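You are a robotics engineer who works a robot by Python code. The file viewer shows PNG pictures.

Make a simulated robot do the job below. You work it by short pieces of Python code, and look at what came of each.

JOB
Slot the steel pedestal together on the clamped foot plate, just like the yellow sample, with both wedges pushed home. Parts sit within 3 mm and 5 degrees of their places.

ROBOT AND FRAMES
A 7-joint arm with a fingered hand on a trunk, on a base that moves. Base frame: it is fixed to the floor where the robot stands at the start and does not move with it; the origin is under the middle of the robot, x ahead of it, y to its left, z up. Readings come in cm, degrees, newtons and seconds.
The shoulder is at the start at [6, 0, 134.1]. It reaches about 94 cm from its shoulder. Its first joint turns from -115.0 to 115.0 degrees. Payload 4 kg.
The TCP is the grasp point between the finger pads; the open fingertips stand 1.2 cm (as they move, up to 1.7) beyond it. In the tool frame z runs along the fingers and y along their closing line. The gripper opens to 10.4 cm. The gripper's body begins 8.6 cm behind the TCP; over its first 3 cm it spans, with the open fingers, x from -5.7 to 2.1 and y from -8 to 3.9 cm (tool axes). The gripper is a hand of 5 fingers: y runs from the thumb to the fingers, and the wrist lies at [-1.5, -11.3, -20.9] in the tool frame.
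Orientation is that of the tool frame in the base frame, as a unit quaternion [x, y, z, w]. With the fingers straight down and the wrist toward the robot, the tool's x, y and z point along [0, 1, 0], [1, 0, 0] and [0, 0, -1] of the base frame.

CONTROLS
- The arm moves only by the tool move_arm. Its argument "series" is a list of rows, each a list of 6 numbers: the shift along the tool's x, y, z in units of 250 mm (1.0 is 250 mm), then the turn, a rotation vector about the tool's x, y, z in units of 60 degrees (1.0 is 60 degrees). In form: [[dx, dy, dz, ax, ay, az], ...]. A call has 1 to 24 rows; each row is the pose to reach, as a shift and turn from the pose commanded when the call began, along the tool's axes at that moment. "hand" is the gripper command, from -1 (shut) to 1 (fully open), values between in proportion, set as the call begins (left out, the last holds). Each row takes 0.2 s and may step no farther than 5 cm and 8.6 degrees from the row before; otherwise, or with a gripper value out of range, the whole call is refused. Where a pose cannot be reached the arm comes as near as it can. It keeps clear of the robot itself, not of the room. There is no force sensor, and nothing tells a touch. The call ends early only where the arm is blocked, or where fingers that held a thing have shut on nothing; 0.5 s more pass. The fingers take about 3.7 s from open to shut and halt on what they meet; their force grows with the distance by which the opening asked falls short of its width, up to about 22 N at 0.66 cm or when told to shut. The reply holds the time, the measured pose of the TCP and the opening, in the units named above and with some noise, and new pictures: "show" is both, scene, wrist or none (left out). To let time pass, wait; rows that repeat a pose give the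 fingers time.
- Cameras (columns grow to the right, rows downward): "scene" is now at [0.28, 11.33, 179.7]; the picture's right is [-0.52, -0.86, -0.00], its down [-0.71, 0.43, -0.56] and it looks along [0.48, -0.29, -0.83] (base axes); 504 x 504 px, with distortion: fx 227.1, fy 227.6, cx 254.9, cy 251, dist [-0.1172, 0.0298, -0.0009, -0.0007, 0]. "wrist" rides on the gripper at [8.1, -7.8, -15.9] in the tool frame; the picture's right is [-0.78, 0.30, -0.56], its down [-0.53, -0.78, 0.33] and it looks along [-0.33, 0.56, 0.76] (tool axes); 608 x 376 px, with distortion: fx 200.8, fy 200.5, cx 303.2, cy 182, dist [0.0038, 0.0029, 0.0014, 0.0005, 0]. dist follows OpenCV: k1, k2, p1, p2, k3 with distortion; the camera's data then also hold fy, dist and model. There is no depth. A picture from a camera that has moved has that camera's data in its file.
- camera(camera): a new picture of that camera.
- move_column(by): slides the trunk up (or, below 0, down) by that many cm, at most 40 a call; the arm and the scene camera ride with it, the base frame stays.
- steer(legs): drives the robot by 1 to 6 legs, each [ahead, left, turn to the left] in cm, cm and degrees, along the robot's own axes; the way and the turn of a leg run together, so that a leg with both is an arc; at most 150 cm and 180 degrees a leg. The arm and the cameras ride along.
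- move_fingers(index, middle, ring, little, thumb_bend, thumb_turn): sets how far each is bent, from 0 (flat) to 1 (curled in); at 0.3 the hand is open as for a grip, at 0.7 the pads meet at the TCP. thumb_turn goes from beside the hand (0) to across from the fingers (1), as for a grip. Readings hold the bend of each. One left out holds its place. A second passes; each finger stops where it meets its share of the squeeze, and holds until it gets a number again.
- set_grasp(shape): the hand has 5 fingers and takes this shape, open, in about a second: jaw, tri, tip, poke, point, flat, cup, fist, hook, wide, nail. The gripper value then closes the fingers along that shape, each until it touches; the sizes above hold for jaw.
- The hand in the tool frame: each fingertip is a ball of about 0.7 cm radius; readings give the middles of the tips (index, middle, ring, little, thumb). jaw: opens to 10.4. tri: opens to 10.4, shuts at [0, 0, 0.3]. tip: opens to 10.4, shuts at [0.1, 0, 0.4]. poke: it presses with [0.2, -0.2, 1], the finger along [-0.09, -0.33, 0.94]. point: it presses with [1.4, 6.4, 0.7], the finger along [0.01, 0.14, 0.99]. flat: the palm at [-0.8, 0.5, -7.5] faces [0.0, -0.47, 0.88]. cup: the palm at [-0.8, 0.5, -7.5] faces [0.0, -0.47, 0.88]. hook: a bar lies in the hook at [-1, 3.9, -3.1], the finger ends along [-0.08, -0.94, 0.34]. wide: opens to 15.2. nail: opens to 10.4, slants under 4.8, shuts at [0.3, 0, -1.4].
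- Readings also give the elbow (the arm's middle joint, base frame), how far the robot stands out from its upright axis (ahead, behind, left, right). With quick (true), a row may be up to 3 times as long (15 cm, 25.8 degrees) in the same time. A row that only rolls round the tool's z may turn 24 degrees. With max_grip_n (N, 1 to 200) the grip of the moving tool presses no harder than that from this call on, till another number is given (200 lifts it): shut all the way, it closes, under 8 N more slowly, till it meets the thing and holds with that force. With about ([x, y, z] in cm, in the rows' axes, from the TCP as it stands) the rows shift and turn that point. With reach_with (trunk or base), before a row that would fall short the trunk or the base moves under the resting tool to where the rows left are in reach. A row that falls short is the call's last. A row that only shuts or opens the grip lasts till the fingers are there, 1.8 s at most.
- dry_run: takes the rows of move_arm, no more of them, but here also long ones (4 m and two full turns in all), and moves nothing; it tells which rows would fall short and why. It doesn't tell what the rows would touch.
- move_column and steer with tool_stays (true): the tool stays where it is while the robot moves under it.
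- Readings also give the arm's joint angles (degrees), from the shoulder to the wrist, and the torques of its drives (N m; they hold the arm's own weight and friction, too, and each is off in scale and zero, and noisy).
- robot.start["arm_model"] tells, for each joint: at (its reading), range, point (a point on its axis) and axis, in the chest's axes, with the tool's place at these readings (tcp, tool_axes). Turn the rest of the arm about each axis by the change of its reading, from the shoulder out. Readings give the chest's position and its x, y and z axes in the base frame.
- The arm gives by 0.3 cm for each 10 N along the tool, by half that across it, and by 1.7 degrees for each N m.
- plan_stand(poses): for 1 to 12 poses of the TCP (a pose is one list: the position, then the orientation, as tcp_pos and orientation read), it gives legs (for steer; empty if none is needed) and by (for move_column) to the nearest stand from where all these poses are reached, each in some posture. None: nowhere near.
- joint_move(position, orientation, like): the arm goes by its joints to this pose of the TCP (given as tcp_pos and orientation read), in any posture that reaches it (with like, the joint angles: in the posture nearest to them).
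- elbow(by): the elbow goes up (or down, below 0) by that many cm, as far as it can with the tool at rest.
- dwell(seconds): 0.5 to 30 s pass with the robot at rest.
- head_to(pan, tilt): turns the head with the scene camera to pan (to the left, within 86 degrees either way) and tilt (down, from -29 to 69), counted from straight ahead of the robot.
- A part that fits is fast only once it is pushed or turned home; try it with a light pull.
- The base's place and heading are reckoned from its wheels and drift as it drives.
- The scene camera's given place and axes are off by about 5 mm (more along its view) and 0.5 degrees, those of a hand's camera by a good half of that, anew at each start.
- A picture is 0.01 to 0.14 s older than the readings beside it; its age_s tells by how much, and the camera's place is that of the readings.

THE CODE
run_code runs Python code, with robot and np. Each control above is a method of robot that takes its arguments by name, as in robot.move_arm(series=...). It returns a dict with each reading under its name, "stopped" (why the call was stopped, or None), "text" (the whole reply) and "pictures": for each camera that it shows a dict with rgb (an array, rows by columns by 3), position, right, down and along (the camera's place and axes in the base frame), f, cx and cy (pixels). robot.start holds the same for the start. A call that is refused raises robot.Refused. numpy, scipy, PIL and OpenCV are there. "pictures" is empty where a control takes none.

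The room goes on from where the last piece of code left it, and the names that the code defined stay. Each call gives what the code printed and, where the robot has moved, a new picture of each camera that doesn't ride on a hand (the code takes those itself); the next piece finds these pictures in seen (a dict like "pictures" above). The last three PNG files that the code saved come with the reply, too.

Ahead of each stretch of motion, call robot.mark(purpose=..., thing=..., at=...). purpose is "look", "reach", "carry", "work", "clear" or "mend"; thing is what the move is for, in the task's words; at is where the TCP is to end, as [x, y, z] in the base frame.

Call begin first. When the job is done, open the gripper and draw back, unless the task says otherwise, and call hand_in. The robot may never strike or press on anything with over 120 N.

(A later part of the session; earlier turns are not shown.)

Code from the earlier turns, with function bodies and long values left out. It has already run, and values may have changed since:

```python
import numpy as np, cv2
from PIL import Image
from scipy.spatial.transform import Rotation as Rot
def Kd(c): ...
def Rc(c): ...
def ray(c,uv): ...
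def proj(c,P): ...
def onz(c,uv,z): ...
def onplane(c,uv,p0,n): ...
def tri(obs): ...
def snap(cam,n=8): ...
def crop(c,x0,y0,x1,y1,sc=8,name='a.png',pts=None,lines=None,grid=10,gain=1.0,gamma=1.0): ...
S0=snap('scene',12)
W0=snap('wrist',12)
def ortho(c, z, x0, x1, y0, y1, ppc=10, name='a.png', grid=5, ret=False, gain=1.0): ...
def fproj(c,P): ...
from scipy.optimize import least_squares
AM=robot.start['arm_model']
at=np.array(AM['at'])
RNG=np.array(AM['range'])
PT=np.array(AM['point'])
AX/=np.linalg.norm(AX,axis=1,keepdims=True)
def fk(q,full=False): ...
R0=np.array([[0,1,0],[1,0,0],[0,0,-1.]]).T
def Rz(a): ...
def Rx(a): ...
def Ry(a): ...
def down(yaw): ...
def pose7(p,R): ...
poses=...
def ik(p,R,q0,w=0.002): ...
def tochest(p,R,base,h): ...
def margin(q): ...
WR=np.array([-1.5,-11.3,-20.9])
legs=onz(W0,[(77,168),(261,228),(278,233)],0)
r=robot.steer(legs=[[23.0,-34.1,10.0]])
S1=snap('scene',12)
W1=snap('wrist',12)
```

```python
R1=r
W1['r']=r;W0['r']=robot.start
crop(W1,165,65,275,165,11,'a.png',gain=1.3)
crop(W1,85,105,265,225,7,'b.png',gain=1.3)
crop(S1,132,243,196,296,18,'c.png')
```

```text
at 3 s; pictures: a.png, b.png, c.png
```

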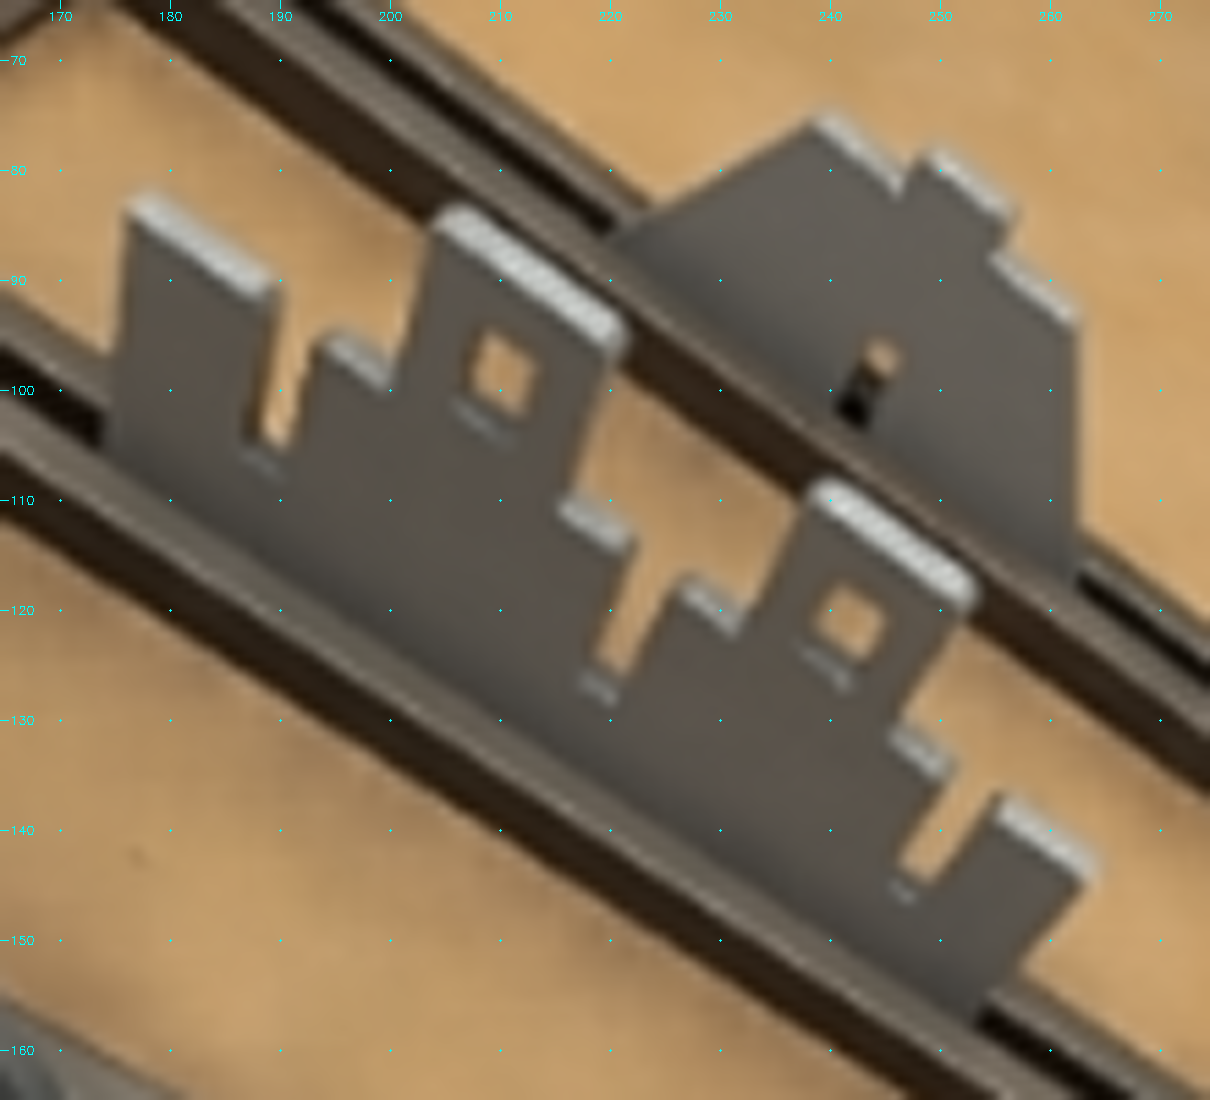

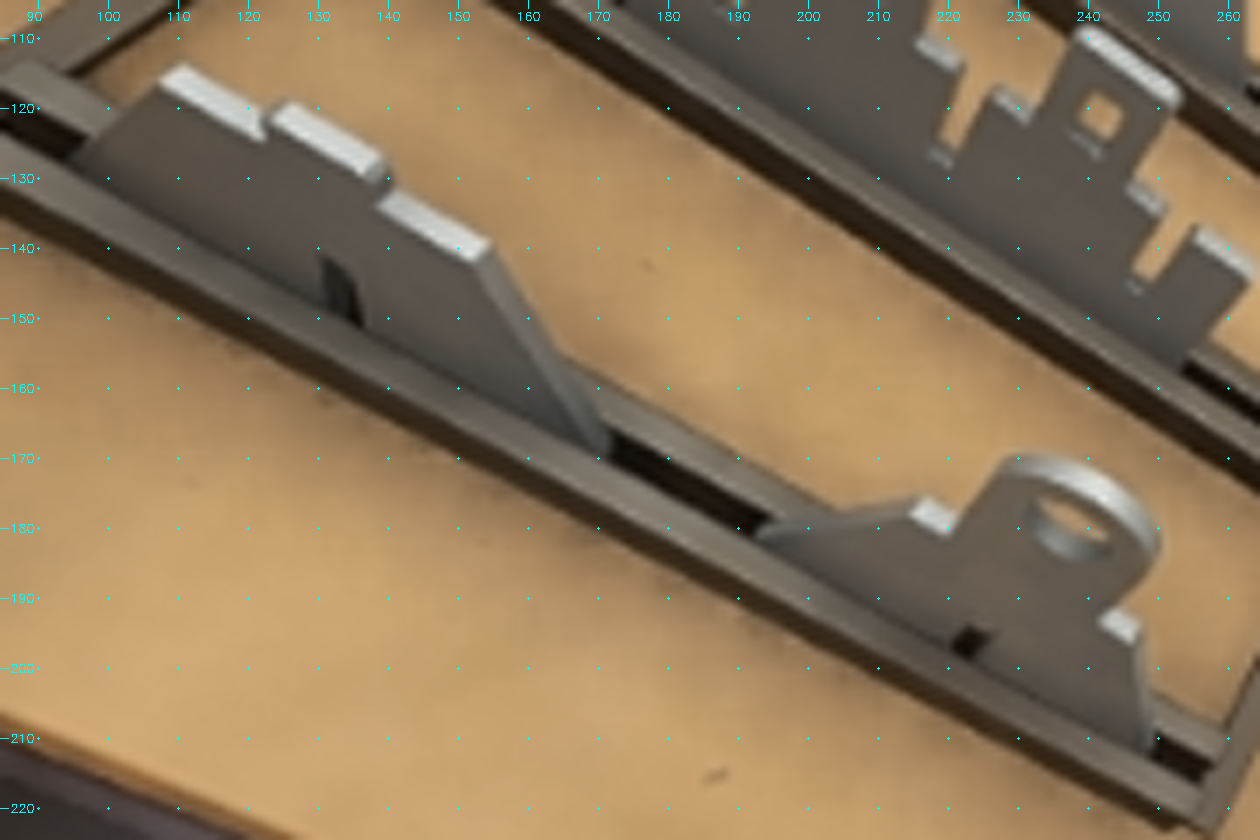

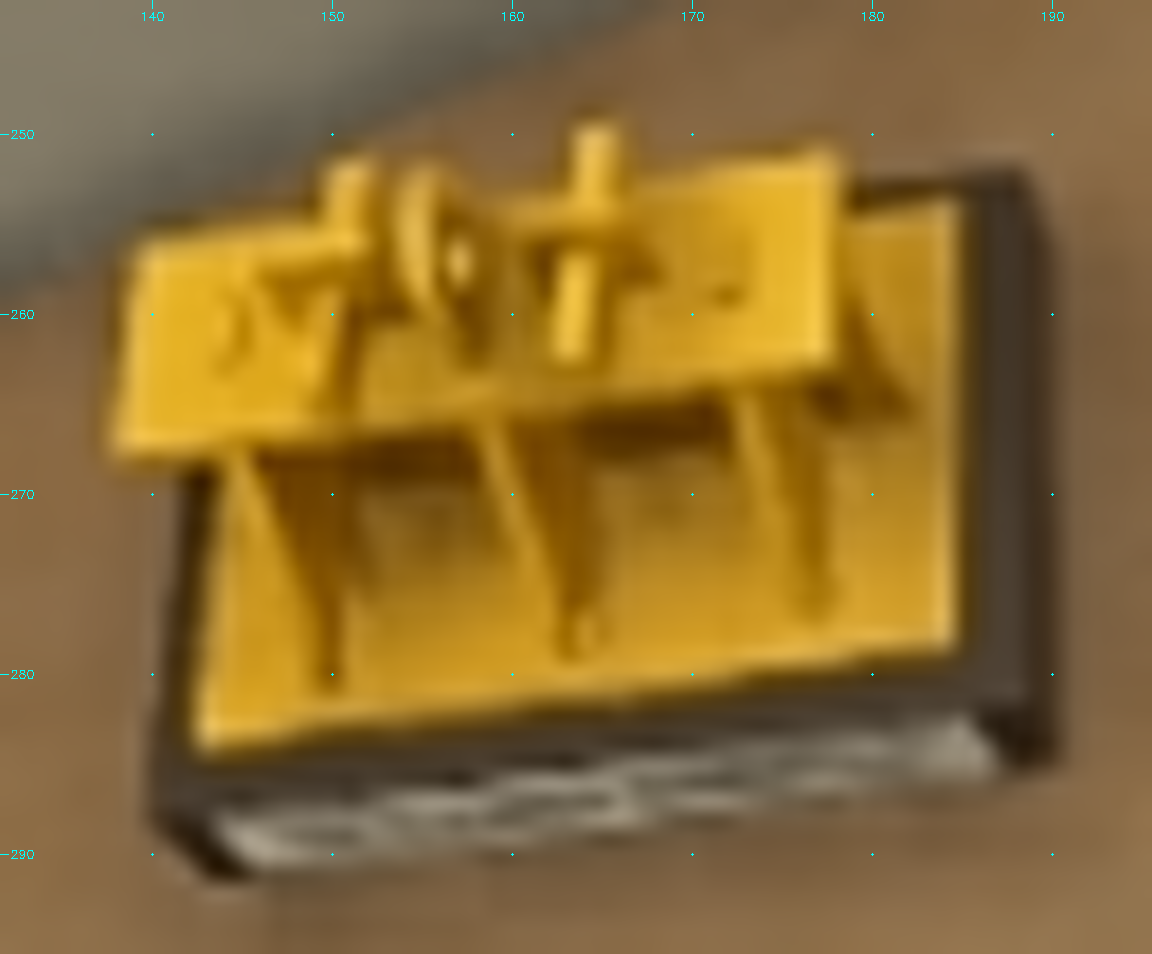

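```python
crop(W1,0,0,125,100,10,'a.png')
crop(S1,185,278,255,338,16,'b.png')
crop(W1,155,0,225,62,16,'c.png')
import os; print(os.cpu_count())
try:
    import numba; print('numba')
except Exception as e: print(e)
```

```text
2
No module named 'numba'
at 3 s; pictures: a.png, b.png, c.png
```

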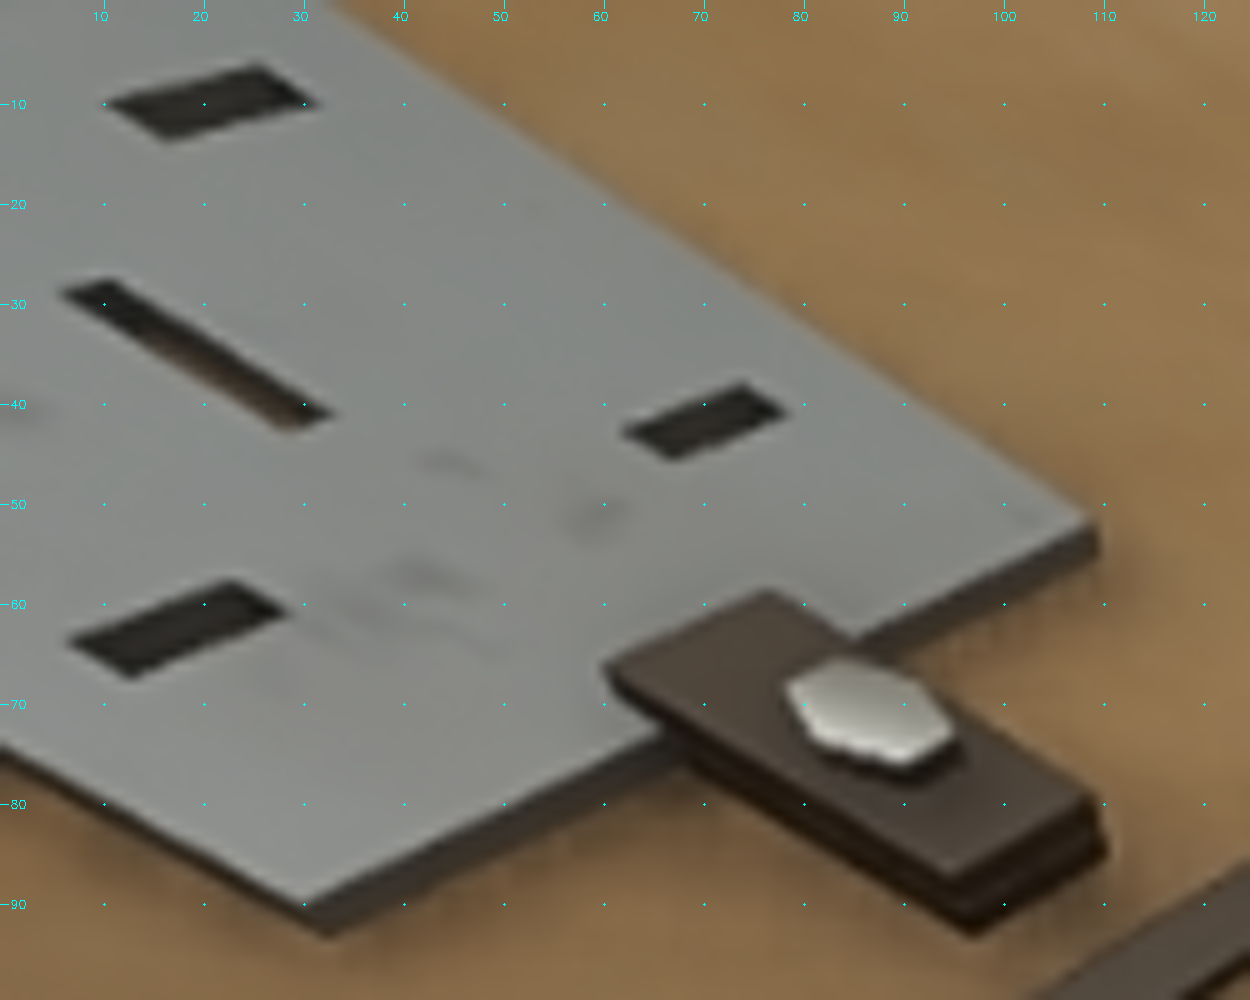

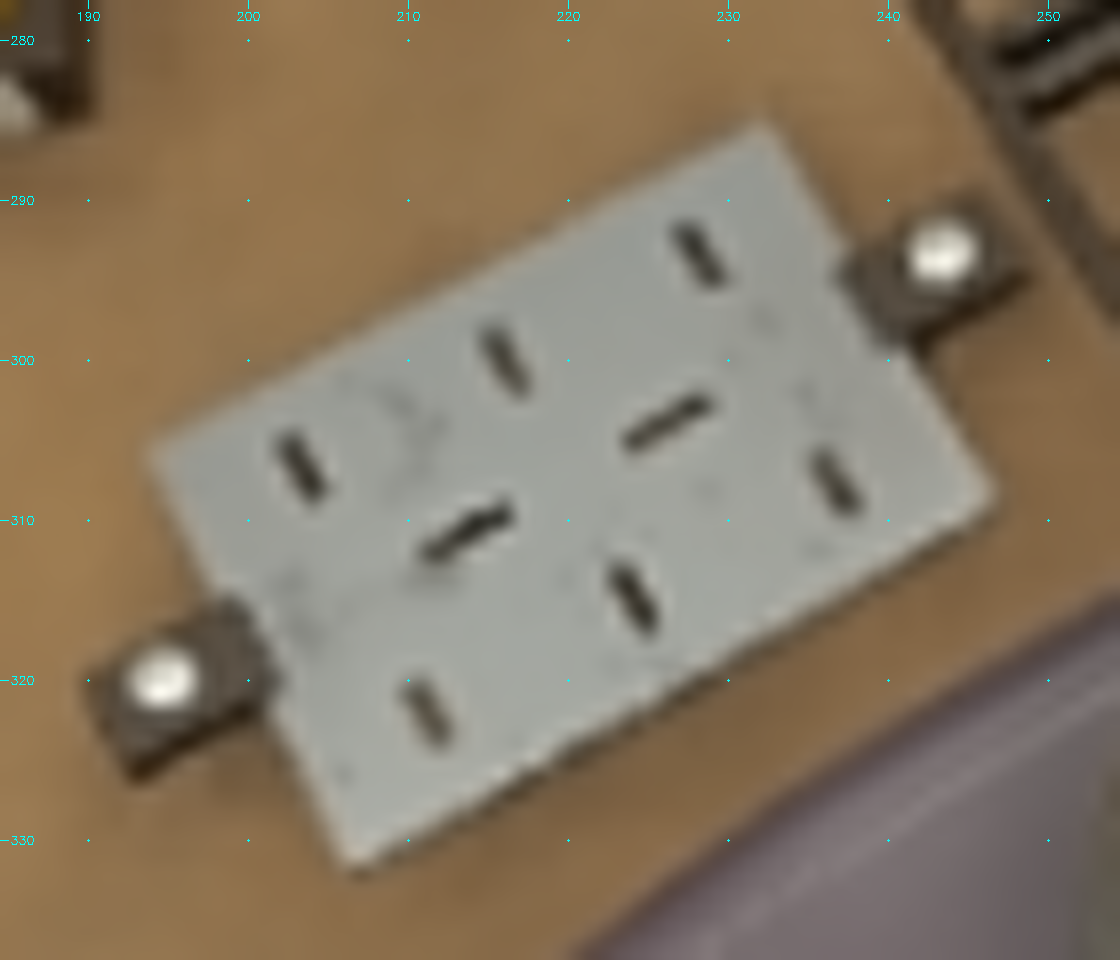

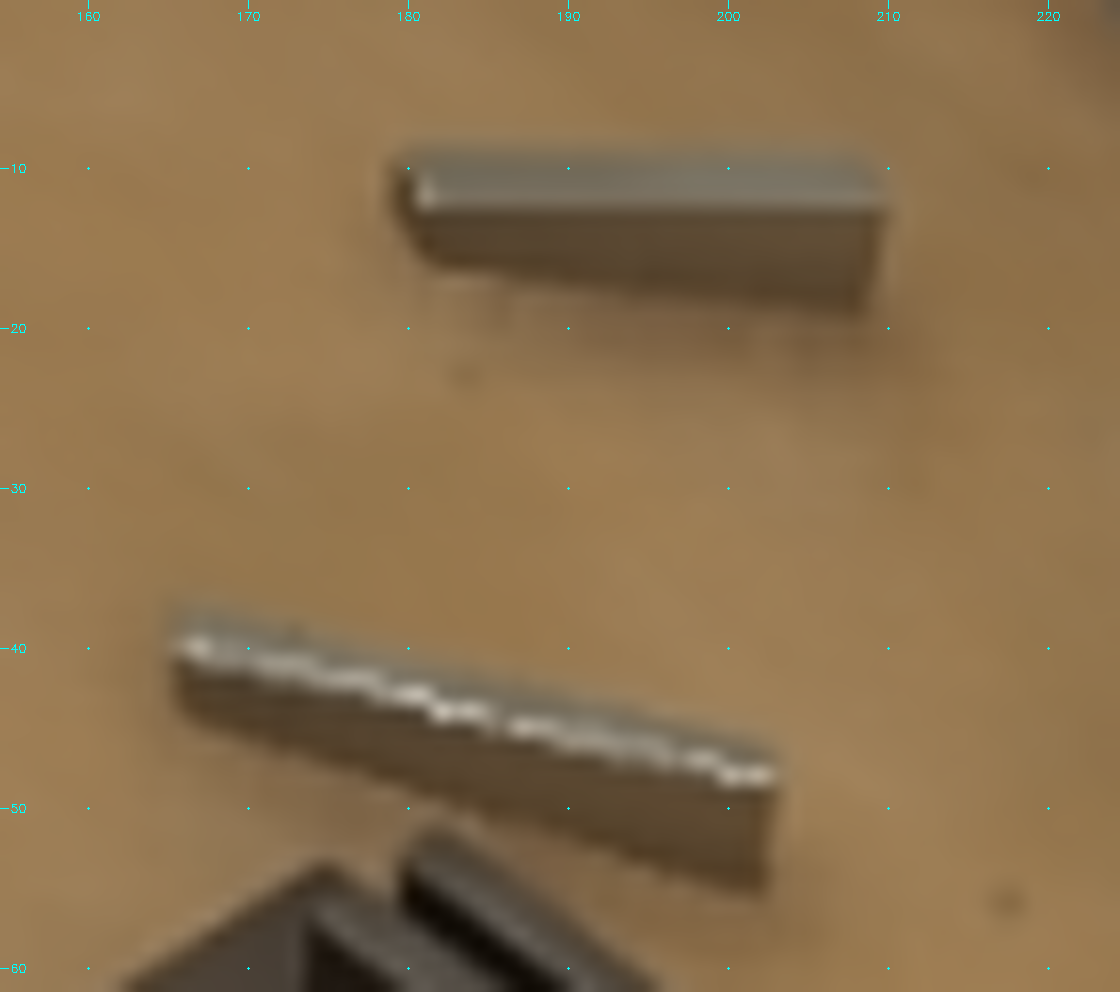

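```python
def toolpose(r): return np.array(r['tcp_pos'],float),Rot.from_quat(r['orientation']).as_matrix()
for W in (W0,W1):
    p_,R_=toolpose(W['r']);print(R_.T@(W['position']-p_),np.round(Rc(W)@R_,4).tolist())
pairs={'fr':((232.3,284.7),(109,51.5)),'nr':((246.8,308.5),(29.3,90.3)),'s4':((216,300),(20.7,10)),'s6':((228.2,293.4),(70,41.8)),'s5':((236.8,307.8),(17.5,62.5)),'sw':((226.2,303.9),(19.5,35.2)),'bolt':((243.3,293.2),(86.5,70.7)),
'tenL':((271,258.3),(213,89.7)),'tenR':((282.7,252.3),(245.8,114)),'ribN':((278,285.5),(131,124)),'w1t':((226.5,264.5),(166,39)),'w1T':((232.5,252.5),(203,47)),'w2t':((210.5,252.5),(180.5,10.5)),'w2T':((211.3,239.5),(209.5,10.8))}
for k,(a,b) in pairs.items():
    P,e=tri([(S1,a),(W1,b)]);print(k,P,e,Rz(-10)@P)
def rect(c,o,ea,eh,a0,a1,h0,h1,ppc=50,name=None,gain=1.3,grid=1):
    A,H=np.meshgrid(a0+(np.arange(int((a1-a0)*ppc))+.5)/ppc,h1-(np.arange(int((h1-h0)*ppc))+.5)/ppc)
    P=np.array(o)+A.reshape(-1,1)*ea+H.reshape(-1,1)*eh
    uv=fproj(c,P).reshape(*A.shape,2).astype(np.float32)
    im=np.ascontiguousarray(np.clip(cv2.remap(c['rgb'].astype(np.float32)*gain,uv[...,0],uv[...,1],cv2.INTER_CUBIC),0,255).astype(np.uint8))
    if grid:
      for a in np.arange(np.ceil(a0/grid)*grid,a1,grid):
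        cv2.putText(im,'%g'%a,(int((a-a0)*ppc)-5,12),0,0.4,(0,255,255),1)
        for h in np.arange(np.ceil(h0/grid)*grid,h1,grid): cv2.circle(im,(int((a-a0)*ppc),int((h1-h)*ppc)),1,(0,255,255),-1)
      for h in np.arange(np.ceil(h0/grid)*grid,h1,grid): cv2.putText(im,'%g'%h,(2,int((h1-h)*ppc)+4),0,0.4,(0,255,255),1)
    if name: Image.fromarray(im).save(name)
    return im
U=Rz(10)[:,0];V=Rz(10)[:,1];Z=np.array([0,0,1.])
print(tri([(W0,(259.5,94.2)),(W1,(17.5,62.5))]),tri([(W0,(266.8,76.3)),(W1,(70,41.8))]),tri([(W0,(351.8,95.8)),(W1,(213,89.7))]),tri([(W0,(366.5,107.5)),(W1,(245.8,114))]))
```

```text
[  8.03  -7.74 -15.9 ] [[-0.7757, 0.2952, -0.5578], [-0.5339, -0.7781, 0.3308], [-0.3364, 0.5544, 0.7612]]
[  8.34  -7.79 -15.96] [[-0.7752, 0.2958, -0.5581], [-0.5349, -0.7774, 0.3309], [-0.336, 0.555, 0.7609]]
fr [ 69.96 -28.19  85.26] [0.74, 0.74] [ 64.   -39.91  85.26]
nr [ 56.87 -30.48  85.46] [0.77, 0.77] [ 50.71 -39.89  85.46]
s4 [ 65.6  -19.16  85.22] [0.73, 0.73] [ 61.27 -30.26  85.22]
s6 [ 66.6  -25.14  85.26] [0.72, 0.72] [ 61.22 -36.33  85.26]
s5 [ 58.88 -26.56  85.42] [0.66, 0.66] [ 53.37 -36.38  85.42]
sw [ 62.27 -22.82  85.28] [0.68, 0.68] [ 57.36 -33.29  85.28]
bolt [ 63.65 -31.3   86.8 ] [0.63, 0.63] [ 57.25 -41.88  86.8 ]
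tenL [ 70.79 -46.99  95.7 ] [0.59, 0.59] [ 61.56 -58.57  95.7 ]
tenR [ 71.84 -53.1   95.58] [0.55, 0.55] [ 61.53 -64.77  95.58]
ribN [ 58.3  -44.91  94.43] [0.64, 0.64] [ 49.61 -54.35  94.43]
w1t [ 81.23 -28.94  85.24] [0.64, 0.64] [ 74.97 -42.61  85.24]
w1T [ 86.27 -33.71  86.15] [0.53, 0.53] [ 79.1  -48.18  86.15]
w2t [ 91.04 -23.6   85.04] [0.58, 0.58] [ 85.56 -39.05  85.04]
w2T [ 97.86 -26.03  86.  ] [0.7, 0.7] [ 91.85 -42.63  86.  ]
(array([ 58.26, -26.62,  85.25]), [0.02, 0.02]) (array([ 65.84, -25.3 ,  85.27]), [0.06, 0.06]) (array([ 69.89, -47.02,  95.99]), [0.07, 0.07]) (array([ 70.82, -53.02,  96.07]), [0.08, 0.08])
at 3 s; pictures: none, as the robot has not moved
```

```python
print(W1['spread'],S1['spread'],W1['position'],S1['position'],R1['pictures']['scene']['position'])
for i in range(3):
    q=robot.camera(camera='wrist');c=q['pictures']['wrist'];print(q['taken'],c['position'],c['right'],c['age_s'])
print(robot.dry_run(series=[[0,0,0,0,0,0]]))
r=robot.dwell(seconds=0.5);print(r['text'])
c=robot.camera(camera='wrist')['pictures']['wrist']
p_,R_=toolpose(r);print(c['position'],R_.T@(c['position']-p_),np.round(Rc(c)@R_,4).tolist())
```

```text
[0. 0. 0.] [0. 0. 0.] [ 46.27 -59.55 123.77] [ 25.23 -21.25 179.7 ] [ 25.23 -21.25 179.7 ]
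 [ 46.27 -59.55 123.77] [ 0.42 -0.72  0.56] 0.117
 [ 46.27 -59.55 123.77] [ 0.42 -0.72  0.56] 0.117
 [ 46.27 -59.55 123.77] [ 0.42 -0.72  0.56] 0.117
{'stopped': None, 'text': 'every row is in reach\nfingertips at the last pose, as now bent (base frame): [[60.9, -64.8, 107.5], [61.3, -66.4, 107.4], [61.5, -68.1, 107.8], [61.6, -69.6, 109.7], [49.5, -67.3, 107.6]]', 'every row is in reach': '', 'fingertips at the last pose, as now bent (base frame)': [[60.9, -64.8, 107.5], [61.3, -66.4, 107.4], [61.5, -68.1, 107.8], [61.6, -69.6, 109.7], [49.5, -67.3, 107.6]], 'pictures': {}}
time_s: 3.4
tcp_pos: [55.3, -66.46, 107.81]
orientation: [0.647, 0.763, 0.0, 0.0]
gripper_width: 10.36
shape: jaw
bend: [0.3, 0.3, 0.3, 0.3, 0.3, 0.97]
fingertips: [[0.62, 5.74, 0.28], [-1.02, 5.89, 0.41], [-2.72, 5.81, 0.04], [-4.27, 5.66, -1.9], [-0.03, -5.89, 0.15]]
joint angles: [89.7, 43.1, 8.8, 109.8, -123.0, -37.5, 47.1]
joint torques: [-2.59, -18.04, 2.32, -2.86, 0.13, -0.67, -0.09]
elbow: [36.57, -55.13, 159.71]
trunk travel left (down, up): [-92.1, 6.9]
robot x, y, heading: [26.85, -32.75, 9.3]
stands out: [30.2, 27.6, 27.6, 45.6]
chest position: [26.78, -32.49, 134.18]
chest axes: [[0.9867, 0.1626, -0.0002], [-0.1626, 0.9867, 0.001], [0.0003, -0.0009, 1.0]]
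head pan, tilt: [-31.2, 56.1]
[ 46.26 -59.54 123.78] [  8.3   -7.79 -15.97] [[-0.7765, 0.2956, -0.5564], [-0.5341, -0.7774, 0.3323], [-0.3343, 0.5552, 0.7616]]
at 3 s; pictures: scene
```

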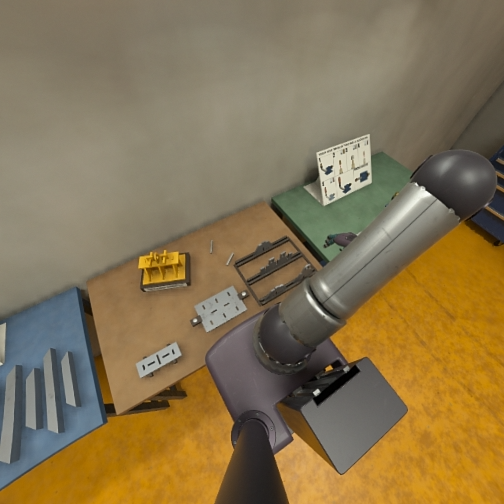

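```python
def T2B(u,v,z): return U*u+V*v+Z*z
def B2T(P): return np.array(P)@np.array([U,V,Z]).T
print(B2T(onz(W1,[(204,85.5),(219.8,96.5),(237.8,110),(251.7,120)],95.8)))
print(B2T(onz(W1,[(176,83.7),(262.5,144.7),(107,116.8),(152,142),(214.3,178.3),(245.5,196.3),(238,76),(261.5,94.2)],92.3)))
a=rect(W1,T2B(60.4,-61.6,85),-V,Z,-11,11,-1,13,50)
b=rect(W1,T2B(48.6,-54.3,85),-V,Z,-11,11,-1,10,50)
Image.fromarray(np.vstack([a,b])).save('a.png')
a=rect(W1,T2B(48.6,-70.5,85),-V,Z,-11,11,-1,13,50)
b=rect(W1,T2B(72.2,-61.6,85),-V,Z,-11,11,-1,10,50)
Image.fromarray(np.vstack([a,b])).save('b.png')
rect(W1,T2B(56.7,-30.2,85.3),-V,U,-3,15,-8,8,60,'c.png')
```

```text
[[ 60.34 -57.14  95.8 ]
 [ 60.42 -59.81  95.8 ]
 [ 60.35 -63.16  95.8 ]
 [ 60.36 -65.86  95.8 ]]
[[ 60.18 -53.05  92.3 ]
 [ 59.98 -69.91  92.3 ]
 [ 49.1  -51.14  92.3 ]
 [ 49.14 -56.74  92.3 ]
 [ 49.02 -66.19  92.3 ]
 [ 48.99 -71.77  92.3 ]
 [ 71.06 -58.8   92.3 ]
 [ 71.15 -64.4   92.3 ]]
at 3 s; pictures: a.png, b.png, c.png
```

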